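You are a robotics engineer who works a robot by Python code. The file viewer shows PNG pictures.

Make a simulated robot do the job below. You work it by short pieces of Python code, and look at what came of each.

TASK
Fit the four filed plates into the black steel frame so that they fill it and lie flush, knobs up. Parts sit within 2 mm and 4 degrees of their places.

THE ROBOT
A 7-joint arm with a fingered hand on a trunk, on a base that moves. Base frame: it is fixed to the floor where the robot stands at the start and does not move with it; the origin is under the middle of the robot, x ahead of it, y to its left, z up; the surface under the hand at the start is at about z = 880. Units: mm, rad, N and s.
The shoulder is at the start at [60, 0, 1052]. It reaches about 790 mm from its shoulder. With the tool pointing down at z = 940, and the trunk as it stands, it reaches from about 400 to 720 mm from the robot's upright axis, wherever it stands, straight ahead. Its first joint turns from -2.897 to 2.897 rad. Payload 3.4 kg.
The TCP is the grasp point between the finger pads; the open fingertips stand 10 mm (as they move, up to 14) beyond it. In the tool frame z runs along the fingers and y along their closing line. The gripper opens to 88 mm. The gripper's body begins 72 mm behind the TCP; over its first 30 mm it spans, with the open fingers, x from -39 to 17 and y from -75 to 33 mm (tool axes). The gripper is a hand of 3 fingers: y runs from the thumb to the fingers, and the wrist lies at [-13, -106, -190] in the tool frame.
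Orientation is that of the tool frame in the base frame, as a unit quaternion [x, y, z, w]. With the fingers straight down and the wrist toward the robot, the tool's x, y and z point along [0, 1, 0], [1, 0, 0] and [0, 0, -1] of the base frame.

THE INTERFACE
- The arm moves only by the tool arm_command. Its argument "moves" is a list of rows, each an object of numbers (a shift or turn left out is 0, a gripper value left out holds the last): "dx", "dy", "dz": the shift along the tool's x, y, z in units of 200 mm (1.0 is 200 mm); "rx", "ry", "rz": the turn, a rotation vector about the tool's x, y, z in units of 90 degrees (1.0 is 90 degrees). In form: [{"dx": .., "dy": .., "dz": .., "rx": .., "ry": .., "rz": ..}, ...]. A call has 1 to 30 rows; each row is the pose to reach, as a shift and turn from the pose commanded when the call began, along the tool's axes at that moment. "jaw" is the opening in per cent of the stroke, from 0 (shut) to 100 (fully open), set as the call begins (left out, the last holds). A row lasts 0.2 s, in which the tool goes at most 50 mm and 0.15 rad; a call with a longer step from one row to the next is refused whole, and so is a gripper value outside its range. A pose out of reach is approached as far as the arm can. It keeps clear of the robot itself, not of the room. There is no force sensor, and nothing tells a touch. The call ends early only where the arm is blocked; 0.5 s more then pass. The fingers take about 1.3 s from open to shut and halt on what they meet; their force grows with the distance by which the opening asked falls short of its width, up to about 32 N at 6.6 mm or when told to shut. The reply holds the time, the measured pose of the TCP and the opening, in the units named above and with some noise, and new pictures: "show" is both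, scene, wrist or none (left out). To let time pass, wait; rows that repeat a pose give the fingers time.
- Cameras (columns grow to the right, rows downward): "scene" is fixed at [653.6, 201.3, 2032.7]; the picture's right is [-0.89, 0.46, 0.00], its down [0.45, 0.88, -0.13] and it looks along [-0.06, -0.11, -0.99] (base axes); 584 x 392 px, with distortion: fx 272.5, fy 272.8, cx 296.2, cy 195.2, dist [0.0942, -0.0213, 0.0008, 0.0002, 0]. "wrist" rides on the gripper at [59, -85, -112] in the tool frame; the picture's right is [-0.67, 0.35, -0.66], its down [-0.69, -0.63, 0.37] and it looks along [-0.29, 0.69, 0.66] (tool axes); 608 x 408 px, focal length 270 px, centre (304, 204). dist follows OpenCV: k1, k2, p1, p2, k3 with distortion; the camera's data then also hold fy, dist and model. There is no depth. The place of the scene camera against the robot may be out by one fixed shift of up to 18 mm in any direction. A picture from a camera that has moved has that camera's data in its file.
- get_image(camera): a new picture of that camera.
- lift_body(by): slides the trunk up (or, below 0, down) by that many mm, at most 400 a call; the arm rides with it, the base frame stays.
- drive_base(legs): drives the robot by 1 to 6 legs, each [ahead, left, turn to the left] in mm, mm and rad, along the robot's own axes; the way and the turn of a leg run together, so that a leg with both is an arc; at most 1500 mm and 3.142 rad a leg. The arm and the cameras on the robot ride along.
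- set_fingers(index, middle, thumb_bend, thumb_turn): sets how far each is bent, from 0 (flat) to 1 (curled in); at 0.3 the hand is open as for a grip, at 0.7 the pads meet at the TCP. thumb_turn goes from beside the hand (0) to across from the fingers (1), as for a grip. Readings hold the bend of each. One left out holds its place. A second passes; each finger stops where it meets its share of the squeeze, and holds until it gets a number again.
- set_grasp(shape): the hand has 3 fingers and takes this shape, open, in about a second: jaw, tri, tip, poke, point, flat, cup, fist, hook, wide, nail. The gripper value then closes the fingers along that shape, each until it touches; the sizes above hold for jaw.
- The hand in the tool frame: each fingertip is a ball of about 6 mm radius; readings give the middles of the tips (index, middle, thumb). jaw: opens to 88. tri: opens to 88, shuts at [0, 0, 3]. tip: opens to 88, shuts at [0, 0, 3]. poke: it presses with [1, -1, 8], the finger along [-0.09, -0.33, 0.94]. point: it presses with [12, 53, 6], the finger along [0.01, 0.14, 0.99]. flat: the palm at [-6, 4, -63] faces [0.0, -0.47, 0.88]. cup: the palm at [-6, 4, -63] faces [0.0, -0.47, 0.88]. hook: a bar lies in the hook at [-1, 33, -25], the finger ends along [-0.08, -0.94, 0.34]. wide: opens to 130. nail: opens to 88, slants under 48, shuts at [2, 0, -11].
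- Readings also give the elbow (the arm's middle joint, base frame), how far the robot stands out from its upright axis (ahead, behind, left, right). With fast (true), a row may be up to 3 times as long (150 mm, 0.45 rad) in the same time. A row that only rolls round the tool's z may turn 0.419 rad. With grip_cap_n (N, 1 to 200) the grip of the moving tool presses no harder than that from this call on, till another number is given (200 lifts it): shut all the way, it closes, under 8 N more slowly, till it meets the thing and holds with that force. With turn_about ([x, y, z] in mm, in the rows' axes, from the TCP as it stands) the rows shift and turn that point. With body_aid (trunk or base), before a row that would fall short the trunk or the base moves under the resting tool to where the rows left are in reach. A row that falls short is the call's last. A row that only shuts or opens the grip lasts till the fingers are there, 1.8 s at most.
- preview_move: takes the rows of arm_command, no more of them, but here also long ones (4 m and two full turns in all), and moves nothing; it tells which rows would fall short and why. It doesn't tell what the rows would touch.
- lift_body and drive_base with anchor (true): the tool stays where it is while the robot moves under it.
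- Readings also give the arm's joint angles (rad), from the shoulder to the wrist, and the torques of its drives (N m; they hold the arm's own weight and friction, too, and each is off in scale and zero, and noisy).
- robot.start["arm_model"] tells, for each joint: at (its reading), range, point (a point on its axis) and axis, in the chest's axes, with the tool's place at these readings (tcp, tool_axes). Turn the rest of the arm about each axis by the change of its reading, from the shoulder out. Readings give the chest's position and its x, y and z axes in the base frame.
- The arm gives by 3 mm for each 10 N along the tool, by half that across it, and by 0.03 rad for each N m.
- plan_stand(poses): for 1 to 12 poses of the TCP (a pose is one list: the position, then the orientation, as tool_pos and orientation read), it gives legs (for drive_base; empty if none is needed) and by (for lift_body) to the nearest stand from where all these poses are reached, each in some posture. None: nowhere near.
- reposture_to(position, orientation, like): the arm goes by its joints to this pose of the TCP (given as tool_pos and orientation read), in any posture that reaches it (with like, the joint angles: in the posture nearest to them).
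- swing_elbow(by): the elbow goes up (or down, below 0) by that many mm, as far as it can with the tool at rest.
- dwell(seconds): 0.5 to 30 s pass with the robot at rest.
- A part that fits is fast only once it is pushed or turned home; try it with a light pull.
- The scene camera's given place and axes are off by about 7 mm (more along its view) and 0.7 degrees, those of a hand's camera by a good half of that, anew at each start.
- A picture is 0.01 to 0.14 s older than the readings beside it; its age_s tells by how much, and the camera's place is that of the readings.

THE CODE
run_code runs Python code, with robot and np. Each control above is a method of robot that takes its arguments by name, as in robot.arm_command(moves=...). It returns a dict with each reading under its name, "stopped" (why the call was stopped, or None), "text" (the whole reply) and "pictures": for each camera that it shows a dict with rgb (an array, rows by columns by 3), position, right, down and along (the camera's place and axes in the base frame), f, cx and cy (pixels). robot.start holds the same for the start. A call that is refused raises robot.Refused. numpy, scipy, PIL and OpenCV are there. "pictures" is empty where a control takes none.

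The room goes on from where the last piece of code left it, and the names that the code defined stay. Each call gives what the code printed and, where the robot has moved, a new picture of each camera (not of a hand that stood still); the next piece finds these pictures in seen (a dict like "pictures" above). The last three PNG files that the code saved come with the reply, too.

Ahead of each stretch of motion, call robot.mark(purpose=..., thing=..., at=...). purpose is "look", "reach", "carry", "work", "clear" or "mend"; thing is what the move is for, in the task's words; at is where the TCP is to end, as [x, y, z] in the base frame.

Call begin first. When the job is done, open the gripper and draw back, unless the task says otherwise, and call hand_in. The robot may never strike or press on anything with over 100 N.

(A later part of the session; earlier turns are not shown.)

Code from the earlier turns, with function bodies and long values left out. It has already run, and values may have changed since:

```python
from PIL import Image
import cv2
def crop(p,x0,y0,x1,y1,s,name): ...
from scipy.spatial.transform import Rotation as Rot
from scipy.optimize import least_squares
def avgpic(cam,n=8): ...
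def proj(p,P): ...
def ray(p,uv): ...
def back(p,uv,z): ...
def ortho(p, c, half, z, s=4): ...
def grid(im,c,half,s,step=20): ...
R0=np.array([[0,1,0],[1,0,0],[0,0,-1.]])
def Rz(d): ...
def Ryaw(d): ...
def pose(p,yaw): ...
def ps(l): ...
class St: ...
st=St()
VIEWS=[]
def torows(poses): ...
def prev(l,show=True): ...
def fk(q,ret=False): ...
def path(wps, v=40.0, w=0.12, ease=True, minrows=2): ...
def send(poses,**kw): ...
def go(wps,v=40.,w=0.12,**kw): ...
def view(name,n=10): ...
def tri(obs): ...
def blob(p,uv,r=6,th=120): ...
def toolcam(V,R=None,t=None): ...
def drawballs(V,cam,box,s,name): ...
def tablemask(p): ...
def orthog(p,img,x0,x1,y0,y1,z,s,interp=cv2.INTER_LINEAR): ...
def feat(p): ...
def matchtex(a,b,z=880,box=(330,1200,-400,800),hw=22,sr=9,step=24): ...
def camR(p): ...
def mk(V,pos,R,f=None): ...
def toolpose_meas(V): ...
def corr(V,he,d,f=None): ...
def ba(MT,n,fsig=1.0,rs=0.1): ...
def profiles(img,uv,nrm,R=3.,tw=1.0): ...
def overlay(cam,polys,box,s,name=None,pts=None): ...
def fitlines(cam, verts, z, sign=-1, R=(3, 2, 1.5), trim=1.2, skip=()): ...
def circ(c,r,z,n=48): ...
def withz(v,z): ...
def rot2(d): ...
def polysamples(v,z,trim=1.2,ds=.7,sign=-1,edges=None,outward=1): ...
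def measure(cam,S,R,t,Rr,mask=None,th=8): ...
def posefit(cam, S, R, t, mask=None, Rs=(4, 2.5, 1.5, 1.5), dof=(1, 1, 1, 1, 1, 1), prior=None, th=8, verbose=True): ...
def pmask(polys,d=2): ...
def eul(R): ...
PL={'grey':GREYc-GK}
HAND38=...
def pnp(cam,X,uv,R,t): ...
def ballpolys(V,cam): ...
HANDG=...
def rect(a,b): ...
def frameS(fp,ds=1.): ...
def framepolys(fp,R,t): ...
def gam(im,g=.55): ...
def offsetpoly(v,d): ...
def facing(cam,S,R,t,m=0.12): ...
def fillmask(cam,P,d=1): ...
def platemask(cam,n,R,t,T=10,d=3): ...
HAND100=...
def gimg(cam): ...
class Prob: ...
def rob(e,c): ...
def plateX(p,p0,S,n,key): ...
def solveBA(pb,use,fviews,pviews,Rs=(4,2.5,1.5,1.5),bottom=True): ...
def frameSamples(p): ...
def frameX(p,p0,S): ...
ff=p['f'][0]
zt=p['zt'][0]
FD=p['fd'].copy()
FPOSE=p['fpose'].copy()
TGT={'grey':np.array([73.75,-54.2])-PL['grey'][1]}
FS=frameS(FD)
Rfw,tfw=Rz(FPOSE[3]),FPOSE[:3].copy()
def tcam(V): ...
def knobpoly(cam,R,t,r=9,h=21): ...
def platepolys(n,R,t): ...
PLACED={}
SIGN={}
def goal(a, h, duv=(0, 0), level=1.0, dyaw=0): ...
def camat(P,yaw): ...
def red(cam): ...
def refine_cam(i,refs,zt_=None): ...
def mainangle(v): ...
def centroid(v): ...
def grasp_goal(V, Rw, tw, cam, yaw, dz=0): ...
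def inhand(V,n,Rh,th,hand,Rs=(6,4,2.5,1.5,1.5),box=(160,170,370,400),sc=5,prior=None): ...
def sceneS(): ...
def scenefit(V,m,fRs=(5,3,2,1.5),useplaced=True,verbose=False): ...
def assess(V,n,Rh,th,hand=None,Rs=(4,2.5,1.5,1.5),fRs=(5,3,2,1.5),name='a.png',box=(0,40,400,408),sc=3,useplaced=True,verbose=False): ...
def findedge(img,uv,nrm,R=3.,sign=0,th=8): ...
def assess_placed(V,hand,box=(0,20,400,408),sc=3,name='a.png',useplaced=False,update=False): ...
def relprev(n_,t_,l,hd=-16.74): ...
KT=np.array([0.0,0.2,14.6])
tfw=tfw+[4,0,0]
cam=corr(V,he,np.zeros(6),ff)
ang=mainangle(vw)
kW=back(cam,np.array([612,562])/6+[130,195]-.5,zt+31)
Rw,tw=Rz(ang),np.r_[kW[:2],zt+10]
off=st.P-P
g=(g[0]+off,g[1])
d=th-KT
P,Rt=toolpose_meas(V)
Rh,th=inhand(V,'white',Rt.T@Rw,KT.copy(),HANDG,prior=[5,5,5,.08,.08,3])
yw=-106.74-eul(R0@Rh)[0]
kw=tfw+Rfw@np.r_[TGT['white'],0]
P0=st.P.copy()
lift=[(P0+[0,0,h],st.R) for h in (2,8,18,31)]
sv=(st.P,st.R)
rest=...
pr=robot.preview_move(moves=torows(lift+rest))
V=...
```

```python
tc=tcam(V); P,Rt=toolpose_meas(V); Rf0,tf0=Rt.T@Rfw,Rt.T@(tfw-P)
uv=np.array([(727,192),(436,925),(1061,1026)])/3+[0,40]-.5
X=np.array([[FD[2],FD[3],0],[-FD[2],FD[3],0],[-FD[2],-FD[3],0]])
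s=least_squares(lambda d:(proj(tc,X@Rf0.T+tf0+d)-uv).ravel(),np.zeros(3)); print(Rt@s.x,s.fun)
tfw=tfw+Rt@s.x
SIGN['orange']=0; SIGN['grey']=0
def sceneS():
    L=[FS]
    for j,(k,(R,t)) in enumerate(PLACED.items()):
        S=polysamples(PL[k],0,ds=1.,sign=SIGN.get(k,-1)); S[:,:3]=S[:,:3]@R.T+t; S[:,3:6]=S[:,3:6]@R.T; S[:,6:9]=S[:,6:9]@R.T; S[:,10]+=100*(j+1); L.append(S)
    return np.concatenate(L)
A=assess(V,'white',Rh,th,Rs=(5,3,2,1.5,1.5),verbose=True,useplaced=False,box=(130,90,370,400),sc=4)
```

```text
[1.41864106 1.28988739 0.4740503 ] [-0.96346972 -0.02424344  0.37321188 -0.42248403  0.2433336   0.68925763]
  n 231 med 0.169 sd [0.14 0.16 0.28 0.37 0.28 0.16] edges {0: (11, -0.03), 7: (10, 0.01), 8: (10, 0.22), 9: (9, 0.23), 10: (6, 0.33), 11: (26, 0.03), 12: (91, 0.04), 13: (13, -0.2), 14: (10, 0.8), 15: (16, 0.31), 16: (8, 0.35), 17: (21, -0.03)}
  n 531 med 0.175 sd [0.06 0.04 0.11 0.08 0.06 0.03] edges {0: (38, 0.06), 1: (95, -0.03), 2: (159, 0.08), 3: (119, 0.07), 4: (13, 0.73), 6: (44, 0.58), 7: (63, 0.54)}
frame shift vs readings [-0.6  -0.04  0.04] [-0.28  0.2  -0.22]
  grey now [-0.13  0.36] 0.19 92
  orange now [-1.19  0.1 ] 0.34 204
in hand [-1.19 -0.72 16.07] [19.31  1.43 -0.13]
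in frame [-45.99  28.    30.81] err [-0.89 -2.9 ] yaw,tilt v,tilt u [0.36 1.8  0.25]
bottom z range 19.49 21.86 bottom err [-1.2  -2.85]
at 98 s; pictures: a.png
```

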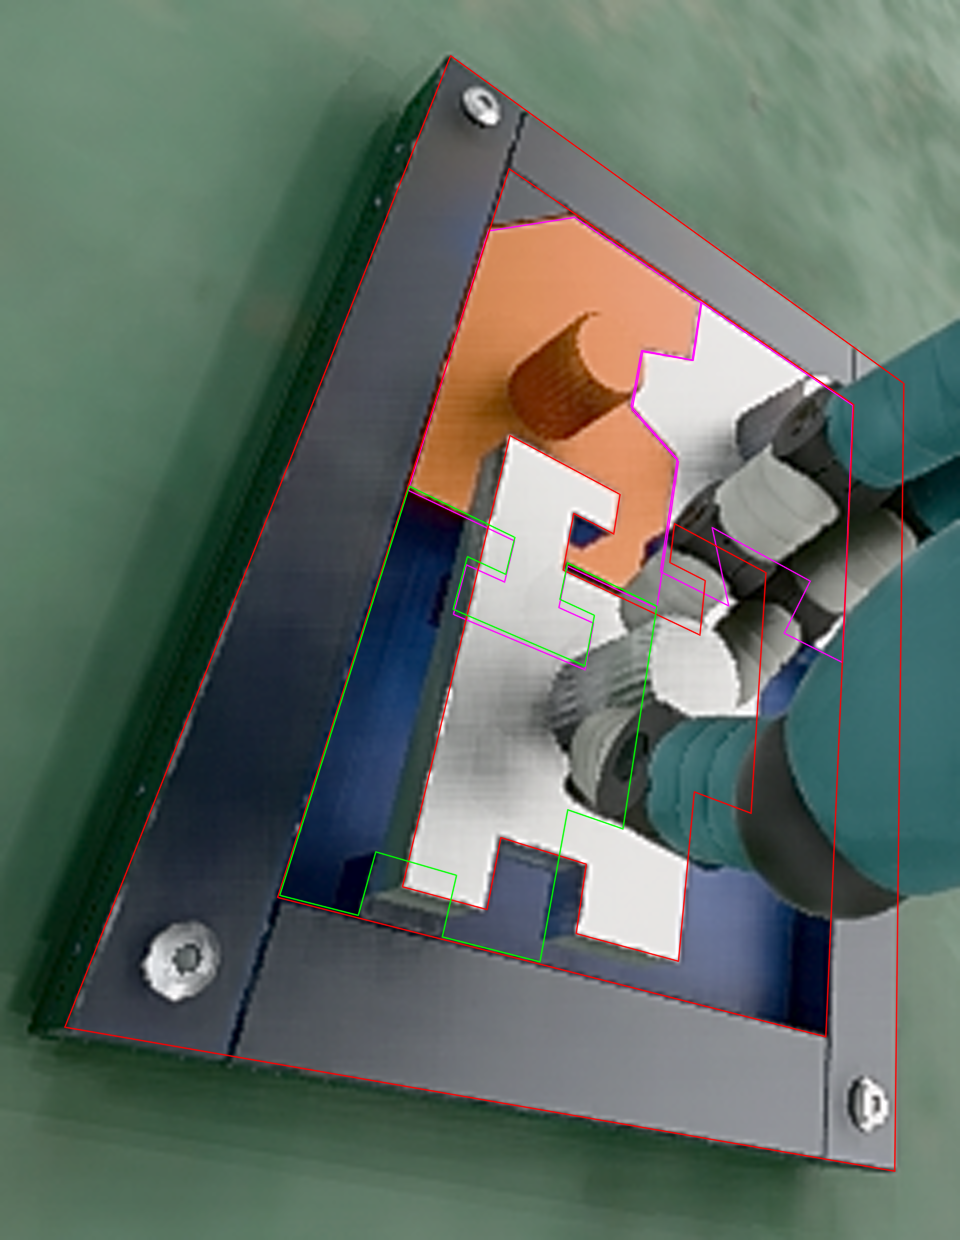

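```python
crop(gam(V['rgb'],.7),205,185,325,345,7,'b.png')
def jointfit(V,n,Rh,th,Rf,tf,hand=None,Rs=(2,1.5,1.3,1.3),cw=(.3,.3),thprior=None,verbose=True,placed=None,fprior=(.15,.15,.3)):
    # all top faces in one plane z=0 (true top); each edge may be inset by a bevel
    hand=HANDG if hand is None else hand; placed=PLACED if placed is None else placed
    tc=tcam(V); g=gimg(tc); gr=gimg(red(tc)); P,Rt=toolpose_meas(V); Rfr=Rt.T@Rfw
    pb=Prob(); pb.add('ft',tf); pb.add('fr',np.degrees(Rot.from_matrix(Rf@Rfr.T).as_rotvec()),fprior,np.zeros(3))
    pb.add('fd',[75.6,55.6,94.4,74.6],[.5,.5,.3,.3])
    if n: pb.add('ht',th); pb.add('hr',np.zeros(3)); pb.add('c',cw[0],cw[1])
    pb.add('cp',.2,.2)
    for k,(R,t) in placed.items(): pb.add(k,[t[0],t[1],eul(R)[0]],[.4,.4,.25])
    Sf0=frameS(np.array([75.6,55.6,94.4,74.6])); Sp={k:polysamples(PL[k],0,ds=.8,sign=SIGN.get(k,-1)) for k in list(placed)+([n] if n else [])}
    def FR(p): return Rot.from_rotvec(np.radians(p['fr'])).as_matrix()@Rfr,p['ft']
    def HR(p): return Rot.from_rotvec(np.radians(p['hr'])).as_matrix()@Rh,p['ht']
    def model(p,k):
        if k=='frame':
            S=Sf0.copy(); d=p['fd']-[75.6,55.6,94.4,74.6]
            S[:,:2]+=np.array([[0,-d[3]],[d[2],0],[0,d[3]],[-d[2],0],[0,-d[1]],[d[0],0],[0,d[1]],[-d[0],0]])[S[:,10].astype(int)]
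            return (S,)+FR(p)
        S=Sp[k].copy()
        if k==n:
            S[:,:3]-=S[:,6:9]*p['c'][0]; return (S,)+HR(p)
        S[:,:3]-=S[:,6:9]*p['cp'][0]; R,t=FR(p); return S,R@Rz(p[k][2]),R@np.r_[p[k][:2],0]+t
    for Rr in Rs:
        p=pb.d(); mh=pmask(hand); obs={}
        m=mh.copy()
        if n:
            S,R,t=model(p,n); obs[n]=measure(gr if n in('orange','yellow') else g,S,R,t,Rr,mh|pmask([knobpoly(tc,R,t,h=22)]),8)
            m|=platemask(tc,n,R,t,T=min(10,max(0,(FR(p)[0].T@(t-FR(p)[1]))[2])),d=2)
        mp=m.copy()
        for k in placed:
            S,R,t=model(p,k); m|=pmask([knobpoly(tc,R,t,h=22)],2); mp|=platemask(tc,k,R,t,T=0,d=2)
        for k in placed: obs[k]=measure(g,*model(p,k),Rr,m,8)
        obs['frame']=measure(g,*model(p,'frame'),Rr,mp,6)
        def res(x,raw=False):
            p=pb.d(x); r=[(p[a]-mm)/s for a,mm,s in pb.pr]; E={}
            if thprior is not None: r.append((p['ht']-thprior[0])/thprior[1])
            for k,(q,nn,ok) in obs.items():
                S,R,t=model(p,k); e=((proj(tc,S[ok,:3]@R.T+t)-q[ok])*nn[ok]).sum(1); r.append(rob(e,.12*Rr+.08)/.7); E[k]=(S[ok,10],e)
            return E if raw else np.concatenate(r)
        s=least_squares(res,np.array(pb.x),max_nfev=15); pb.x=list(s.x)
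    p=pb.d(); sd=pb.d(np.sqrt(np.diag(np.linalg.pinv(s.jac.T@s.jac))))
    if verbose:
        for k,(i,e) in res(s.x,True).items(): print(' ',k,{int(j):(int((i==j).sum()),round(float(np.median(e[i==j])),2)) for j in np.unique(i)})
        print(' ',{k:(p[k].round(2).tolist(),sd[k].round(2).tolist()) for k in p if k in('fd','fr','c','cp','ht','hr')})
    Rf,tf=FR(p); now={k:(Rz(p[k][2]),np.r_[p[k][:2],0]) for k in placed}
    for k in placed: print(' ',k,(p[k][:2]-TGT[k]).round(2),p[k][2].round(2),'+-',sd[k].round(2))
    out=dict(Rf=Rf,tf=tf,V=V,n=n,now=now,p=p,cf=mk(V,Rf.T@(tc['position']-tf),Rf.T@camR(tc),ff))
    if n:
        Rh,th=HR(p); Rr,tr=Rf.T@Rh,Rf.T@(th-tf); out.update(Rh=Rh,th=th,Rr=Rr,tr=tr)
        print('in hand',th.round(2),eul(R0@Rh)); print('in frame',tr.round(2),'err',(tr[:2]-TGT[n]).round(2),'yaw,tilt v,tilt u',eul(Rr))
        B=withz(PL[n],-10)@Rr.T+tr; print('bottom z range',B[:,2].min().round(2),B[:,2].max().round(2),'bottom err',((Rr@[0,0,-10]+tr)[:2]-TGT[n]).round(2))
    return out
def show(a,box,sc,name='a.png'):
    c=tcam(a['V']); c['rgb']=gam(c['rgb'],.7); Rf,tf=a['Rf'],a['tf']; fd=a['p']['fd']
    pl=[(withz(PL[k],0)@(Rf@R).T+Rf@t+tf,(255,0,255)) for k,(R,t) in a['now'].items()]+[(withz(rect(*fd[:2]),0)@Rf.T+tf,(255,0,0)),(withz(rect(*fd[2:4]),0)@Rf.T+tf,(255,0,0))]
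    if a['n']: pl+=[(withz(PL[a['n']],0)@a['Rh'].T+a['th'],(255,0,0)),(withz(PL[a['n']]+TGT[a['n']],0)@Rf.T+tf,(0,255,0))]
    overlay(c,pl,box,sc,name)
J=jointfit(V,'white',A['Rh'],A['th'],A['Rf'],A['tf']); show(J,(130,90,370,400),4)
```

```text
white {0: (10, 0.01), 7: (8, -0.18), 8: (7, -0.17), 9: (8, -0.28), 10: (6, 0.24), 11: (25, 0.02), 12: (76, 0.01), 13: (9, -0.2), 14: (8, 0.09), 15: (15, 0.24), 16: (9, 0.08), 17: (19, 0.02)}
  grey {1: (35, -0.0), 2: (19, -0.11), 3: (11, 0.1), 5: (16, 0.1), 6: (4, 0.07)}
  orange {0: (3, -0.05), 1: (16, -0.76), 3: (9, -0.17), 4: (18, -0.07), 5: (45, 0.03), 6: (27, -0.12), 7: (75, 0.02), 8: (10, -0.08)}
  frame {0: (37, 0.11), 1: (97, -0.01), 2: (161, 0.0), 3: (116, 0.0), 4: (14, 0.14), 6: (54, -0.15), 7: (75, 0.0)}
  {'fr': ([-0.15, -0.01, 0.21], [0.1, 0.1, 0.05]), 'fd': ([75.52, 55.27, 94.41, 74.68], [0.18, 0.17, 0.2, 0.19]), 'ht': ([-0.82, -1.28, 15.24], [0.23, 0.3, 0.49]), 'hr': ([-0.19, -0.36, 0.1], [0.52, 0.41, 0.24]), 'c': ([0.23], [0.07]), 'cp': ([0.12], [0.09])}
  grey [ 0.67 -0.32] -0.01 +- [0.18 0.23 0.22]
  orange [-0.37 -0.46] 0.31 +- [0.16 0.17 0.14]
in hand [-0.82 -1.28 15.24] [19.2   1.37 -0.53]
in frame [-46.32  28.07  30.89] err [-1.22 -2.83] yaw,tilt v,tilt u [ 0.23  1.56 -0.2 ]
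bottom z range 19.79 21.78 bottom err [-1.49 -2.87]
at 98 s; pictures: b.png, a.png
```

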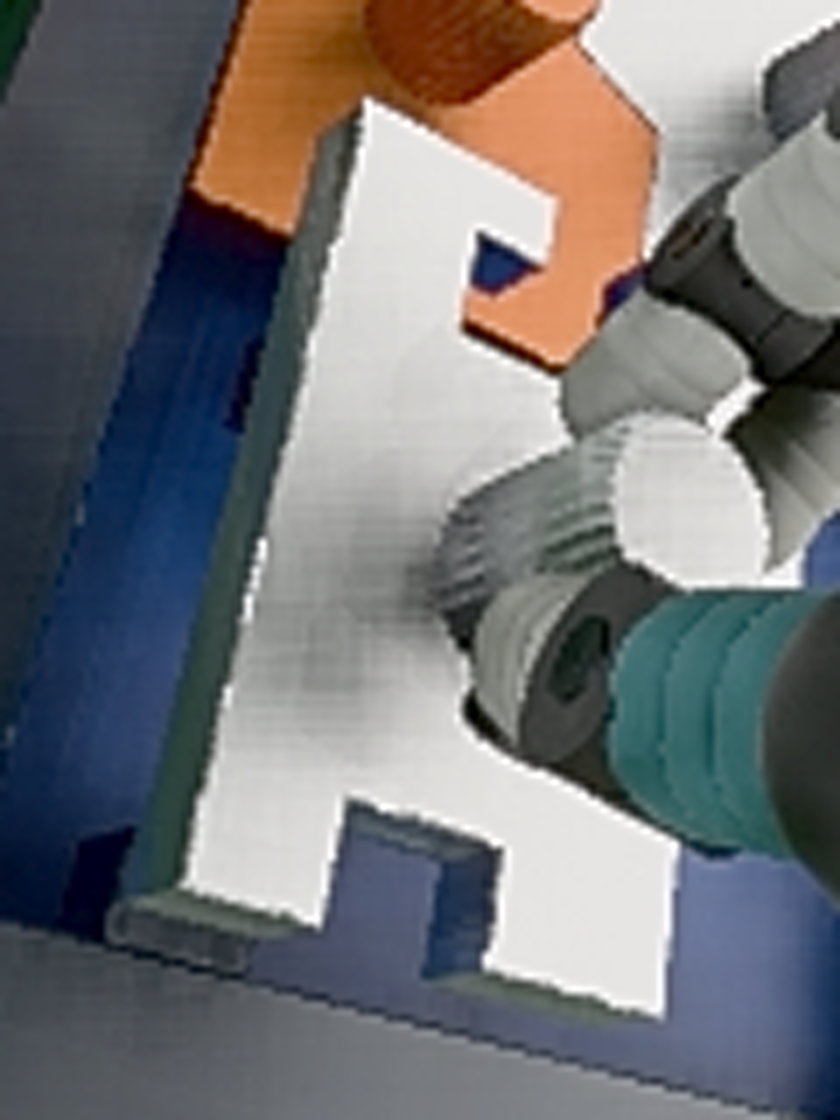

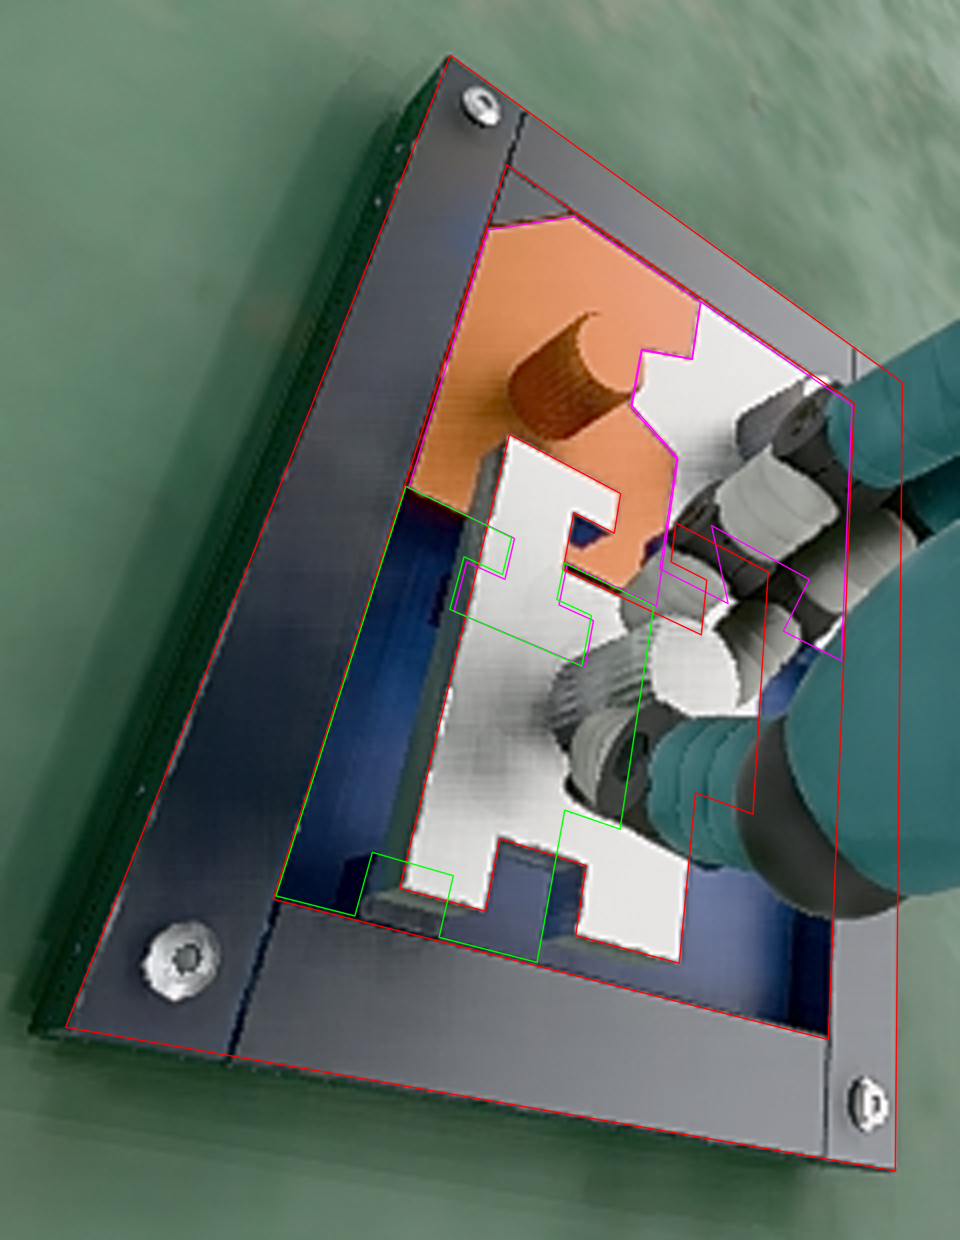

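```python
PLACED.update({'grey':(Rz(0),np.r_[TGT['grey']+[.55,-.27],0]),'orange':(Rz(.28),np.r_[TGT['orange']+[-.33,-.36],0])}); HP=0
ZP=(np.array([-.4,-.8,16.1]),np.array([1.,.6,.3]))
J=jointfit(V,'white',J['Rh'],J['th'],J['Rf'],J['tf'],thprior=ZP,verbose=False)
r=go([goal(J,13.5,duv=(.1,-.3),dyaw=-.2)],v=8)
def nextfit(J,name,n=4,**kw):
    V=view(name,n); P0,R0_=toolpose_meas(J['V']); P1,R1_=toolpose_meas(V)
    Rf=R1_.T@R0_@J['Rf']; tf=R1_.T@(R0_@J['tf']+P0-P1)
    return jointfit(V,J['n'],J['Rh'],J['th'],Rf,tf,Rs=(4,3,2,1.5,1.3,1.3),**kw)
J=nextfit(J,'white_h13',thprior=ZP); show(J,(170,130,360,380),5)
```

```text
grey [ 0.68 -0.39] 0.02 +- [0.18 0.24 0.22]
  orange [-0.39 -0.49] 0.31 +- [0.16 0.17 0.14]
in hand [-1.13 -0.85 15.95] [19.31  0.94 -0.77]
in frame [-46.02  27.62  30.14] err [-0.92 -3.28] yaw,tilt v,tilt u [ 0.33  1.11 -0.46]
bottom z range 19.22 20.88 bottom err [-1.12 -3.36]
t 99.7 stopped None cmd [633.8 233.7 930.4] meas-cmd [ 1.2 -0.3  1.8] rot [-0.03  0.03 -0.05] w 10.4
  q [-0.716, 0.956, -1.316, 1.737, 0.298, 1.016, 1.368] tq [-0.84, -6.56, -8.47, -4.74, -0.38, -0.19, 0.1] chest [263.2, 550.8, 1051.1]
  white {0: (10, -0.22), 7: (8, -0.01), 8: (10, 0.04), 9: (8, -0.04), 10: (7, 0.18), 11: (25, -0.05), 12: (74, 0.03), 13: (11, -0.07), 14: (9, 0.12), 15: (14, 0.24), 16: (8, 0.28), 17: (19, -0.19)}
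  grey {1: (30, -0.02), 2: (20, -0.0), 3: (7, 0.12), 5: (11, 0.07)}
  orange {1: (12, -0.73), 3: (7, -0.26), 4: (19, -0.02), 5: (45, 0.03), 6: (28, -0.09), 7: (74, 0.01)}
  frame {0: (42, 0.1), 1: (101, -0.01), 2: (146, 0.03), 3: (126, 0.02), 4: (16, 0.1), 6: (43, -0.1), 7: (74, -0.01)}
  {'fr': ([-0.13, 0.05, -0.02], [0.1, 0.09, 0.04]), 'fd': ([75.61, 55.15, 94.46, 74.69], [0.19, 0.17, 0.21, 0.19]), 'ht': ([-1.11, -0.93, 15.9], [0.13, 0.16, 0.25]), 'hr': ([0.38, 0.4, -0.11], [0.43, 0.42, 0.2]), 'c': ([0.14], [0.06]), 'cp': ([0.16], [0.1])}
  grey [ 0.68 -0.38] 0.01 +- [0.19 0.25 0.24]
  orange [-0.36 -0.61] 0.26 +- [0.19 0.17 0.16]
in hand [-1.11 -0.93 15.9 ] [19.43  1.16 -0.27]
in frame [-44.45  30.38  14.21] err [ 0.65 -0.52] yaw,tilt v,tilt u [-0.17  0.05  0.3 ]
bottom z range 4.01 4.36 bottom err [ 0.64 -0.47]
at 100 s; pictures: scene, wrist, a.png
```

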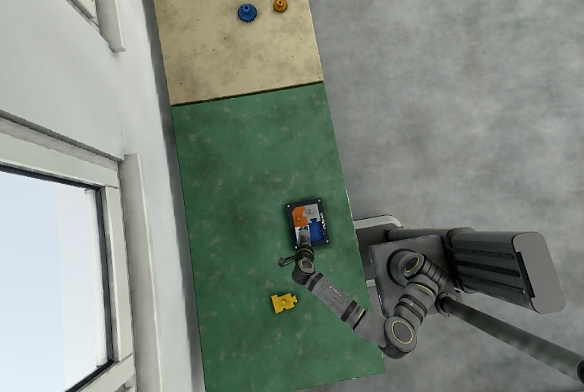

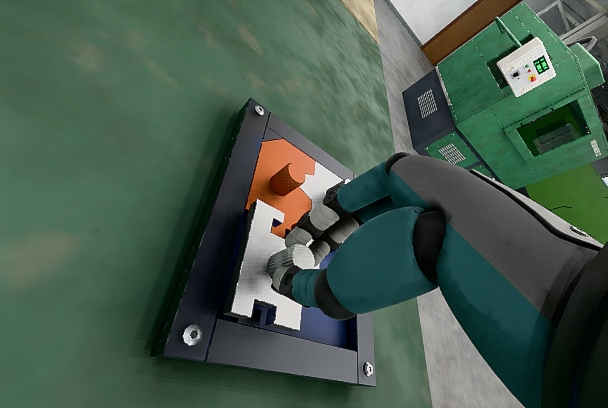

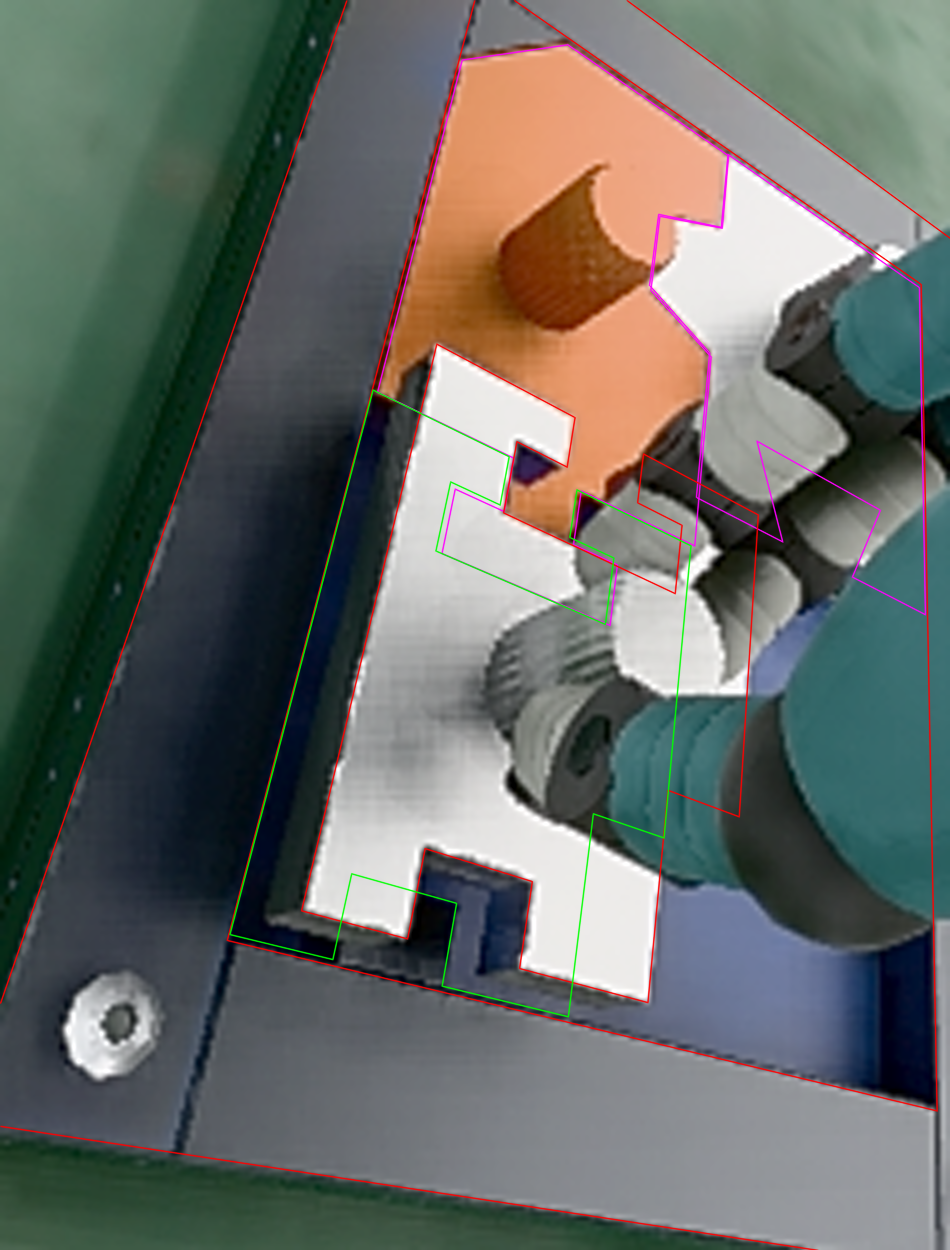

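```python
r=send([goal(J,h,duv=(.15,-.4),dyaw=-.1) for h in (13,11.8,10.5,9.2,7.8,6.5)])
J=nextfit(J,'white_h6',thprior=(ZP[0],np.array([1.,1.,.6]))); show(J,(170,130,360,380),5)
```

```text
t 101.2 stopped None cmd [634.1 234.1 922.7] meas-cmd [1. 1. 4.] rot [-0.33 -0.31 -0.01] w 10.7
  q [-0.714, 0.969, -1.306, 1.735, 0.304, 1.007, 1.379] tq [0.24, -5.95, -5.54, -2.58, -0.04, -0.06, 0.01] chest [262.9, 551.0, 1051.2]
  white {0: (9, -0.18), 7: (8, 0.06), 8: (10, 0.0), 9: (8, 0.07), 10: (7, 0.3), 11: (22, -0.03), 12: (73, -0.02), 13: (12, -0.0), 14: (9, 0.04), 15: (13, 0.08), 16: (9, 0.27), 17: (19, -0.09)}
  grey {1: (27, -0.01), 2: (19, -0.11), 3: (7, 0.07), 5: (11, 0.07)}
  orange {1: (9, -0.74), 3: (7, -0.23), 4: (19, 0.03), 5: (45, 0.03), 6: (28, -0.07), 7: (66, 0.02)}
  frame {0: (36, -0.02), 1: (105, -0.01), 2: (161, 0.14), 3: (124, 0.02), 4: (18, 0.02), 7: (56, -0.02)}
  {'fr': ([-0.16, -0.08, 0.14], [0.1, 0.09, 0.04]), 'fd': ([75.5, 55.58, 94.41, 74.67], [0.2, 0.25, 0.21, 0.2]), 'ht': ([-1.56, -0.94, 15.16], [0.17, 0.21, 0.35]), 'hr': ([-0.06, -0.38, -2.59], [0.45, 0.42, 0.21]), 'c': ([0.11], [0.06]), 'cp': ([0.16], [0.1])}
  grey [ 0.68 -0.2 ] -0.01 +- [0.2  0.26 0.24]
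  orange [-0.36 -0.41] 0.32 +- [0.19 0.18 0.17]
in hand [-1.56 -0.94 15.16] [22.02  1.24 -0.64]
in frame [-45.51  31.42  10.25] err [-0.41  0.52] yaw,tilt v,tilt u [ 2.53 -0.12 -0.06]
bottom z range 0.16 0.36 bottom err [-0.39  0.51]
at 101 s; pictures: scene, wrist, a.png
```

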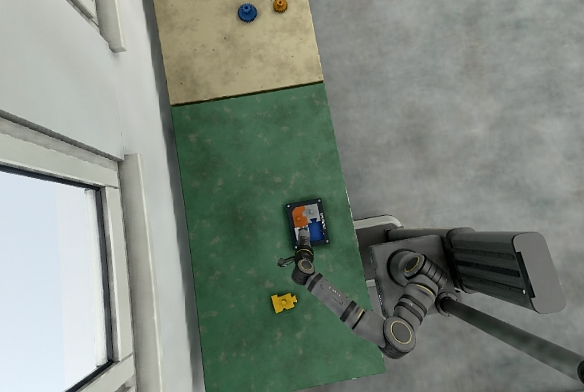

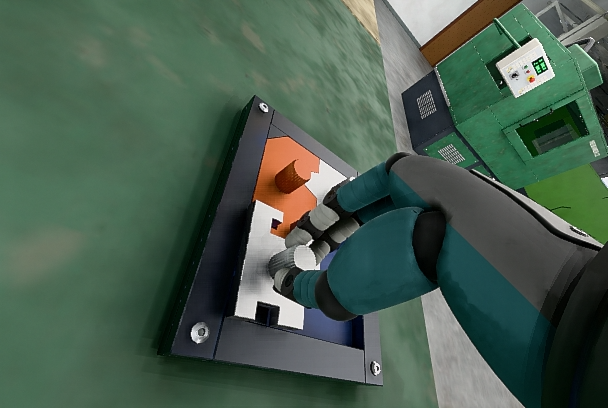

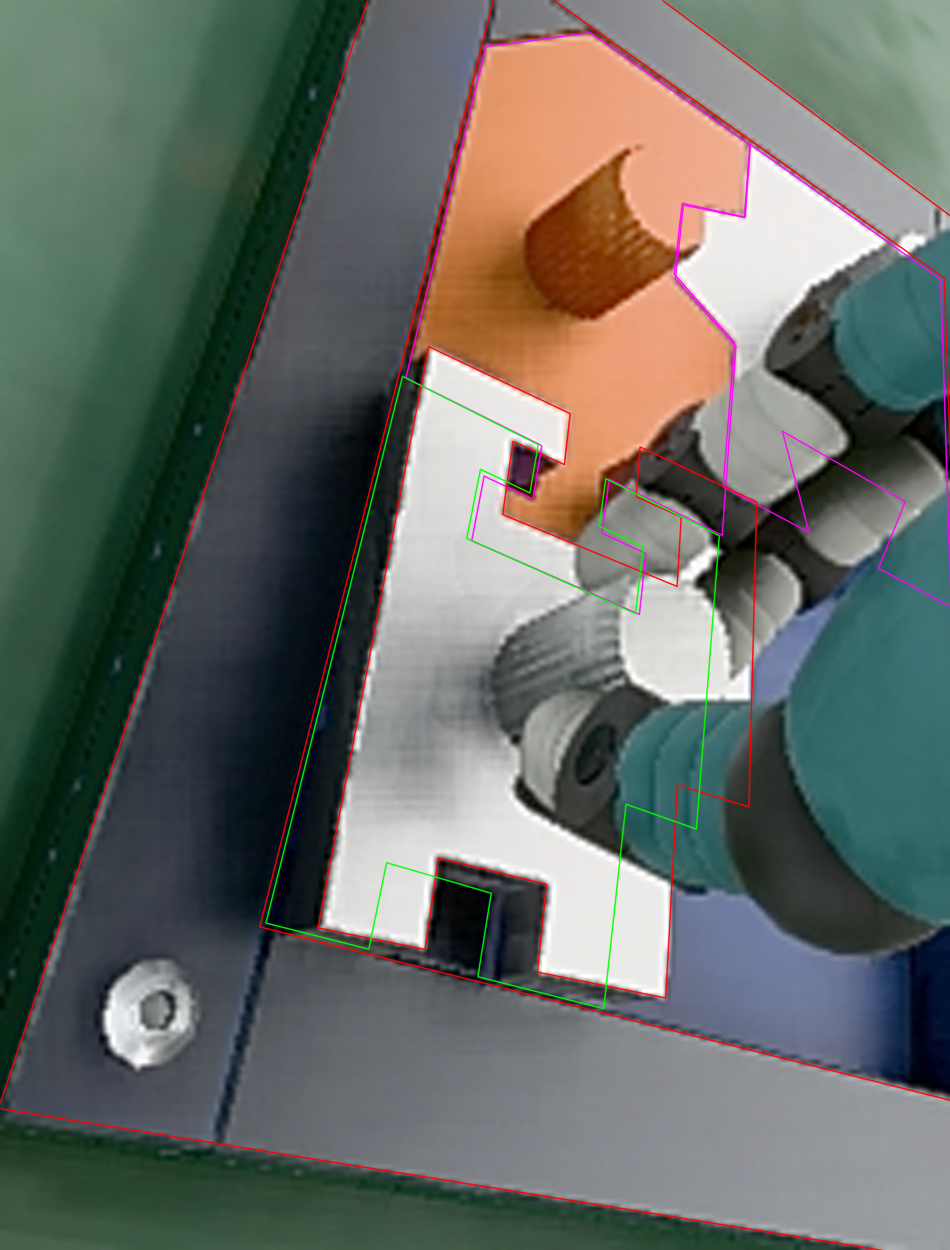

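```python
print(J['V']['rd']['fingertips'],VIEWS[-2]['rd']['fingertips'])
Jc=J
P0,R0_=toolpose_meas(Jc['V'])
J13=jointfit(VIEWS[-2],'white',Rz(0)@Rot.from_rotvec([0,0,np.radians(2.6)]).as_matrix()@Jc['Rh'],np.array([-1.11,-.93,15.9]),*(lambda P1,R1_:(R1_.T@R0_@Jc['Rf'],R1_.T@(R0_@Jc['tf']+P0-P1)))(*toolpose_meas(VIEWS[-2])),Rs=(4,3,2,1.5,1.3,1.3),thprior=ZP,verbose=False)
Jm=dict(J13); Jm['Rh']=Jc['Rh']; Jm['th']=np.array([-1.5,-.94,15.8]); Jm['Rr']=J13['Rf'].T@Jc['Rh']
g=goal(Jm,11.0,duv=(.15,-.4),dyaw=-.1); print(g[0]-st.P,eul(g[1]@st.R.T))
robot.mark(purpose='mend',thing='white plate',at=[634,234,917])
r=send([(st.P+[0,0,2.5],st.R),(st.P+[0,0,4.5],st.R),g])
J=nextfit(Jc,'white_h11',thprior=(ZP[0],np.array([1.5,1.,.5]))); show(J,(170,130,360,380),5); print(r['fingertips'])
```

```text
[[4.5, 11.3, 2.5], [-8.7, 11.1, 2.9], [-1.4, -11.9, 1.3]] [[4.1, 11.3, 4.2], [-8.7, 11.1, 2.9], [0.4, -11.3, 3.0]]
  grey [ 0.68 -0.37] 0.01 +- [0.19 0.25 0.24]
  orange [-0.36 -0.59] 0.26 +- [0.19 0.18 0.16]
in hand [-1.1  -0.93 15.9 ] [19.44  1.13 -0.36]
in frame [-44.45  30.39  14.22] err [ 0.65 -0.51] yaw,tilt v,tilt u [-0.16  0.02  0.21]
bottom z range 4.09 4.32 bottom err [ 0.65 -0.47]
[ 0.14580634 -0.22156403  4.40028712] [-2.59 -0.39 -0.18]
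t 102.3 stopped None cmd [634.2 233.9 927.1] meas-cmd [1.1 0.9 1.5] rot [-0.1   0.16  0.05] w 9.6
  q [-0.702, 0.981, -1.307, 1.712, 0.309, 1.047, 1.408] tq [0.11, -6.49, -8.07, -4.48, -0.32, -0.05, 0.12] chest [263.2, 550.8, 1051.1]
  white {0: (9, -0.11), 7: (10, 0.04), 8: (10, 0.04), 9: (8, 0.05), 10: (7, 0.14), 11: (24, -0.07), 12: (77, 0.01), 13: (12, -0.02), 14: (8, -0.07), 15: (13, -0.05), 16: (8, 0.19), 17: (19, 0.01)}
  grey {1: (36, 0.0), 2: (20, -0.06), 3: (6, 0.23), 5: (14, 0.08)}
  orange {1: (12, -0.81), 3: (6, -0.37), 4: (18, -0.1), 5: (45, 0.05), 6: (26, -0.1), 7: (70, 0.02)}
  frame {0: (33, -0.02), 1: (112, -0.0), 2: (163, 0.06), 3: (127, 0.02), 4: (14, 0.04), 7: (53, -0.04)}
  {'fr': ([-0.17, -0.05, 0.18], [0.09, 0.09, 0.04]), 'fd': ([75.48, 55.6, 94.4, 74.64], [0.19, 0.27, 0.21, 0.2]), 'ht': ([-1.43, -1.12, 15.77], [0.16, 0.2, 0.32]), 'hr': ([-0.08, -0.23, -1.81], [0.46, 0.37, 0.21]), 'c': ([0.12], [0.06]), 'cp': ([0.17], [0.1])}
  grey [ 0.73 -0.24] -0.0 +- [0.18 0.26 0.23]
  orange [-0.35 -0.42] 0.23 +- [0.19 0.18 0.16]
in hand [-1.43 -1.12 15.77] [23.82  1.26 -0.88]
in frame [-45.76  31.07  10.34] err [-0.66  0.17] yaw,tilt v,tilt u [ 1.84 -0.1  -0.43]
bottom z range 0.11 0.64 bottom err [-0.64  0.1 ]
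[[4.6, 11.6, 3.0], [-8.7, 11.1, 2.9], [-1.5, -12.0, 2.6]]
at 102 s; pictures: scene, wrist, a.png
```

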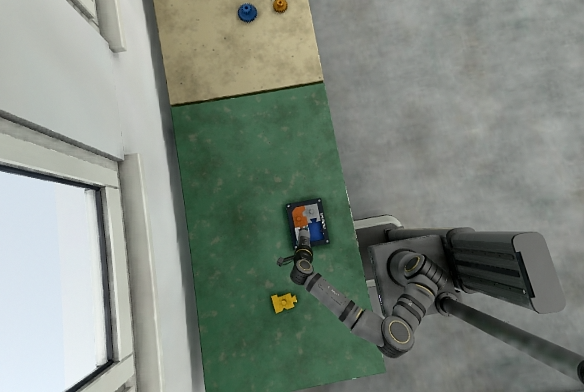

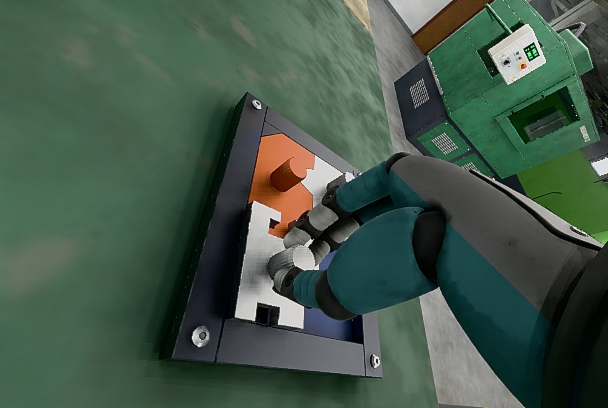

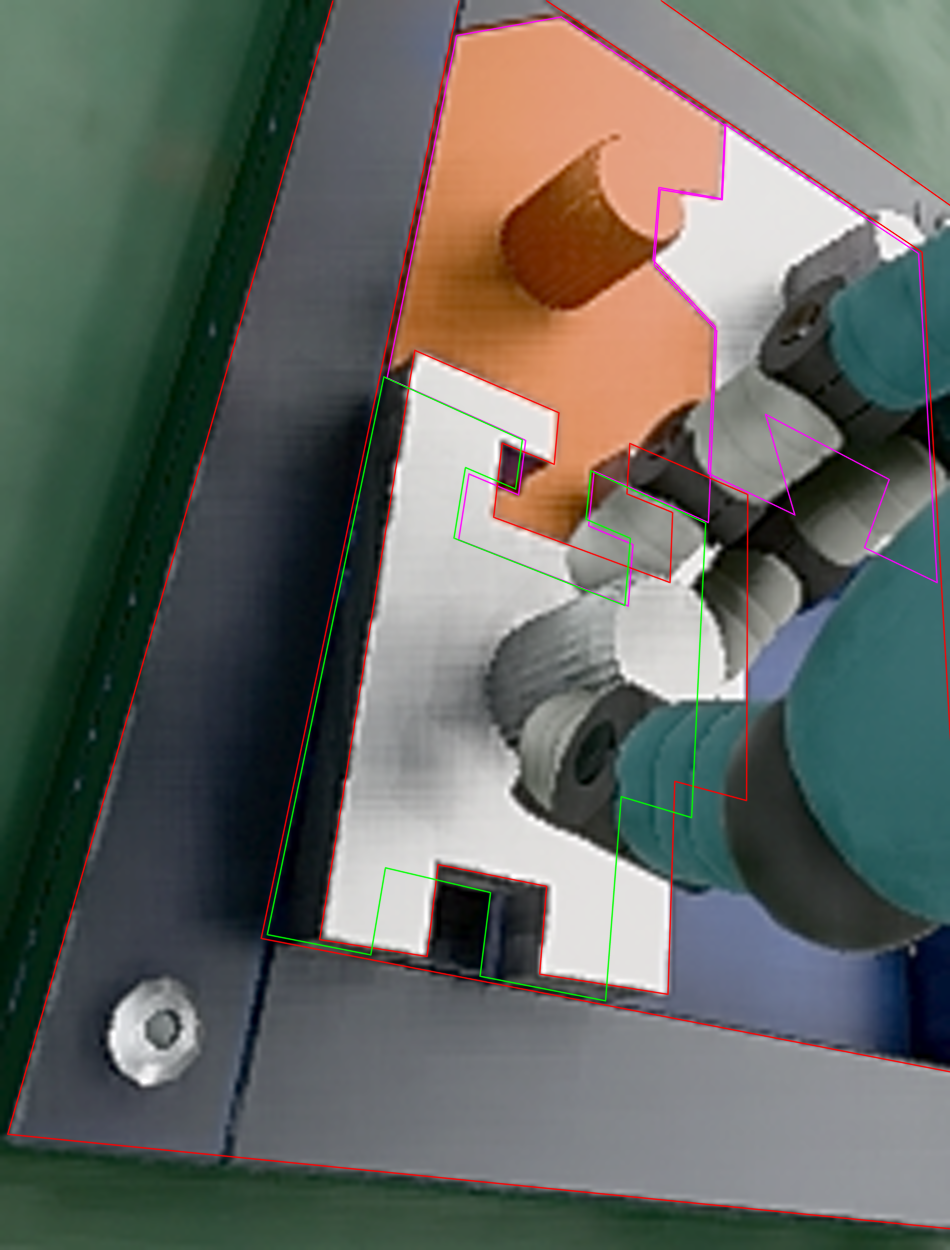

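```python
g=goal(J,12.0,duv=(.1,-.4),dyaw=-.1); print(g[0]-st.P,eul(g[1]@st.R.T))
r=send([(st.P+[0,0,2.2],st.R),(st.P+[0,0,2.5],st.R),(g[0]+[0,0,.5],g[1]),g])
J=nextfit(J,'white_h12',thprior=(np.array([-1.4,-1,16.]),np.array([1.5,1.,.4]))); show(J,(170,130,360,380),5); print(r['fingertips'])
```

```text
[-0.9394884  -0.5685532   1.66053405] [-1.94 -0.44 -0.02]
t 103.4 stopped None cmd [633.3 233.4 928.7] meas-cmd [-0.5  0.1  2. ] rot [ 0.06 -0.08 -0.07] w 9.0
  q [-0.688, 0.981, -1.311, 1.7, 0.316, 1.07, 1.428] tq [0.01, -6.53, -7.8, -4.46, -0.3, -0.04, 0.04] chest [263.2, 550.8, 1051.1]
  white {0: (9, -0.07), 7: (9, 0.03), 8: (9, -0.0), 9: (8, 0.06), 10: (7, 0.12), 11: (24, -0.05), 12: (75, -0.02), 13: (10, 0.07), 14: (7, 0.0), 15: (14, -0.05), 16: (7, 0.1), 17: (19, -0.04)}
  grey {1: (42, -0.01), 2: (20, -0.01), 3: (5, 0.21), 5: (11, 0.06), 6: (1, 0.01)}
  orange {1: (13, -0.7), 3: (6, -0.41), 4: (20, -0.01), 5: (45, 0.04), 6: (29, -0.05), 7: (71, 0.02)}
  frame {0: (32, 0.09), 1: (120, -0.01), 2: (141, 0.01), 3: (134, 0.01), 4: (12, 0.13), 6: (11, -0.39), 7: (73, -0.01)}
  {'fr': ([-0.06, 0.04, -0.06], [0.1, 0.09, 0.04]), 'fd': ([75.53, 55.35, 94.42, 74.73], [0.19, 0.21, 0.21, 0.19]), 'ht': ([-1.06, -1.1, 15.83], [0.15, 0.18, 0.29]), 'hr': ([-0.04, 0.23, 1.37], [0.46, 0.38, 0.21]), 'c': ([0.14], [0.06]), 'cp': ([0.16], [0.1])}
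  grey [ 0.65 -0.35] 0.04 +- [0.18 0.24 0.23]
  orange [-0.32 -0.63] 0.22 +- [0.19 0.18 0.16]
in hand [-1.06 -1.1  15.83] [22.46  1.13 -0.68]
in frame [-43.75  30.84  12.52] err [ 1.35 -0.06] yaw,tilt v,tilt u [-1.7   0.11  0.35]
bottom z range 2.25 2.73 bottom err [1.33 0.  ]
[[4.6, 11.6, 3.0], [-8.7, 11.1, 2.9], [-0.3, -12.0, 2.5]]
at 103 s; pictures: scene, wrist, a.png
```

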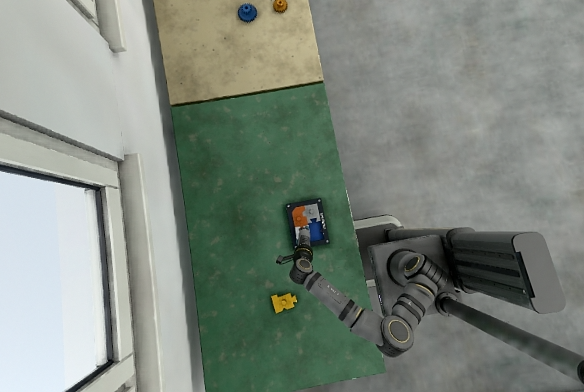

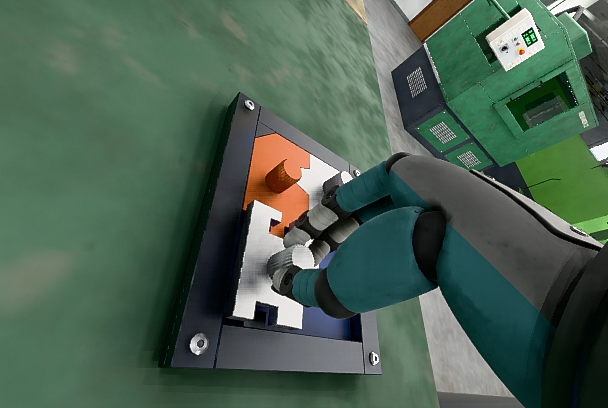

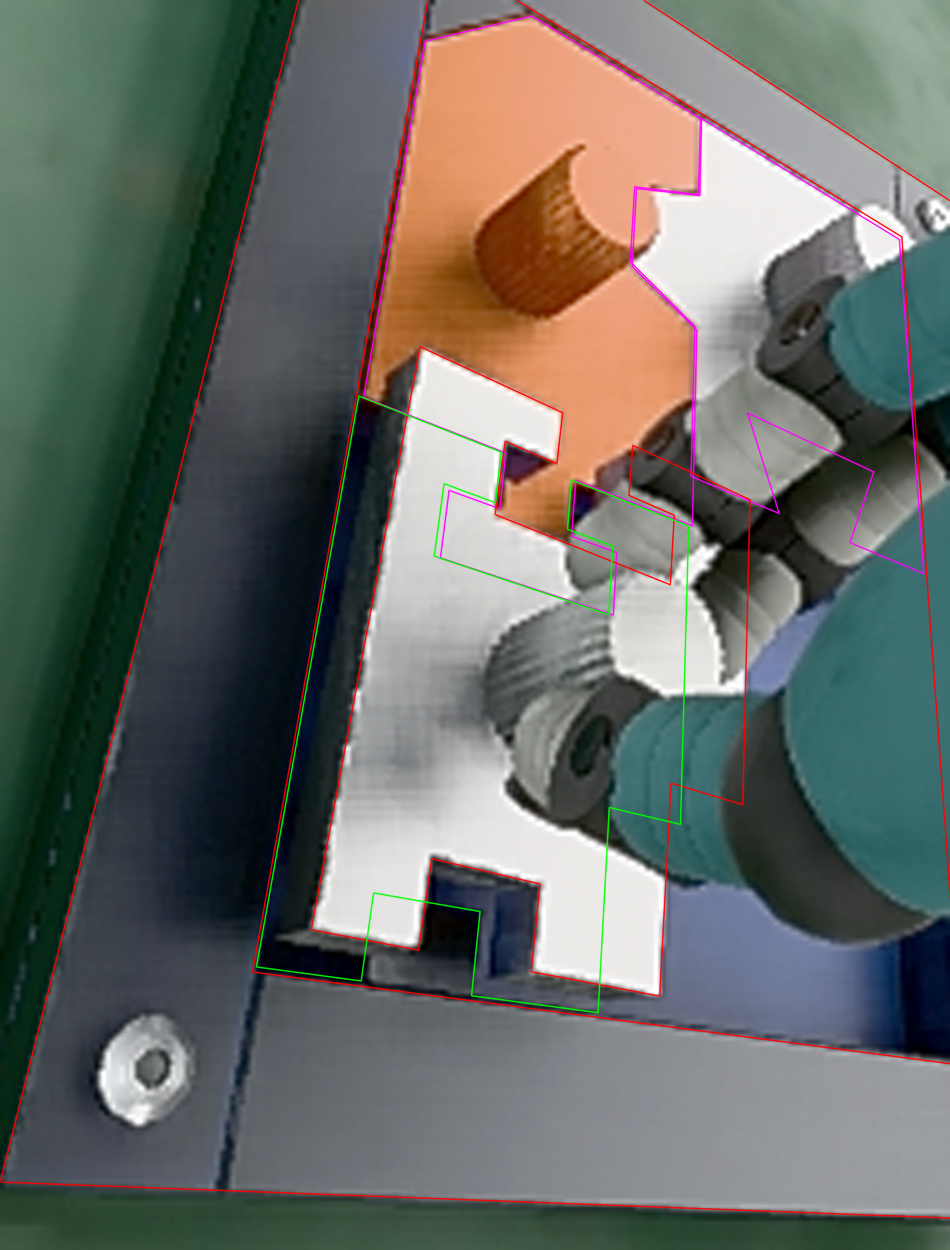

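```python
names={v['name']:v for v in VIEWS}
def oldfit(name,placed,hand,Rh=None):
    V=names[name]; P,Rt=toolpose_meas(V); t0=np.r_[FPOSE[:3]]+[4,0,.8]
    return jointfit(V,None,None,None,Rt.T@Rfw,Rt.T@(t0-P),hand=hand,Rs=(5,3,2,1.5,1.3,1.3),placed=placed,verbose=True)
F1=oldfit('orange_done',PLACED,HAND100)
F2=oldfit('grey_done',{'grey':PLACED['grey']},HAND100)
def orthoF(a,c,half,z,s):
    im=np.rot90(ortho(a['cf'],c,half,z,s),-1).copy(); im=gam(im,.55)
    def px(P): return (np.c_[(P[:,0]-c[0]+half)*s-.5,(c[1]+half-P[:,1])*s-.5]*16).astype(np.int32)
    for k in TGT: cv2.polylines(im,[px(PL[k]+TGT[k])],True,(0,255,0),1,cv2.LINE_AA,4)
    return im
Image.fromarray(np.hstack([orthoF(a,(-66,38),20,0,12) for a in (F1,F2,J)])).save('a.png')
Image.fromarray(np.hstack([orthoF(a,(-18,33),26,0,9.5) for a in (F1,J)])).save('b.png')
```

```text
grey {0: (56, -0.01), 1: (41, -0.18), 2: (15, -0.3), 3: (17, 0.28), 4: (16, 0.09), 5: (14, 0.36), 6: (25, -0.41), 7: (17, -0.21), 8: (16, 0.11), 9: (34, 0.08), 10: (18, 0.21), 11: (19, -0.32)}
  orange {0: (38, 0.23), 1: (11, -1.19), 2: (17, 0.09), 3: (16, -0.21), 4: (15, 0.61), 6: (20, 0.08), 7: (51, 0.12), 8: (24, -0.09), 9: (7, -0.04), 10: (7, 0.04), 11: (9, -0.05), 12: (30, 0.06), 13: (9, 0.04), 14: (5, -0.51), 15: (7, 0.1), 16: (24, -0.0)}
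  frame {0: (48, 0.01), 1: (16, -0.08), 2: (159, -0.02), 3: (109, -0.02), 4: (10, 0.98), 6: (61, -0.04), 7: (56, -0.0)}
  {'fr': ([0.01, 0.03, -0.09], [0.11, 0.11, 0.07]), 'fd': ([75.05, 54.25, 94.47, 74.65], [0.15, 0.13, 0.14, 0.11]), 'cp': ([0.01], [0.04])}
  grey [ 0.4  -0.51] 0.09 +- [0.14 0.11 0.12]
  orange [-0.63 -0.59] 0.28 +- [0.12 0.1  0.12]
  grey {0: (86, 0.01), 1: (62, -0.03), 2: (18, -0.09), 3: (17, -0.03), 4: (17, 0.01), 5: (15, 0.04), 6: (32, -0.0), 7: (19, 0.01), 8: (17, 0.13), 9: (33, 0.0), 10: (19, 0.06), 11: (19, -0.16)}
  frame {0: (161, 0.01), 1: (76, 0.21), 2: (164, -0.05), 3: (114, -0.42), 4: (34, 0.37), 5: (32, 0.1), 6: (125, -0.07), 7: (63, -0.02)}
  {'fr': ([-0.02, 0.03, 0.1], [0.09, 0.08, 0.03]), 'fd': ([74.86, 54.58, 94.45, 74.71], [0.13, 0.11, 0.15, 0.12]), 'cp': ([-0.03], [0.04])}
  grey [0.47 0.34] 0.01 +- [0.1  0.09 0.08]
at 103 s; pictures: a.png, b.png
```

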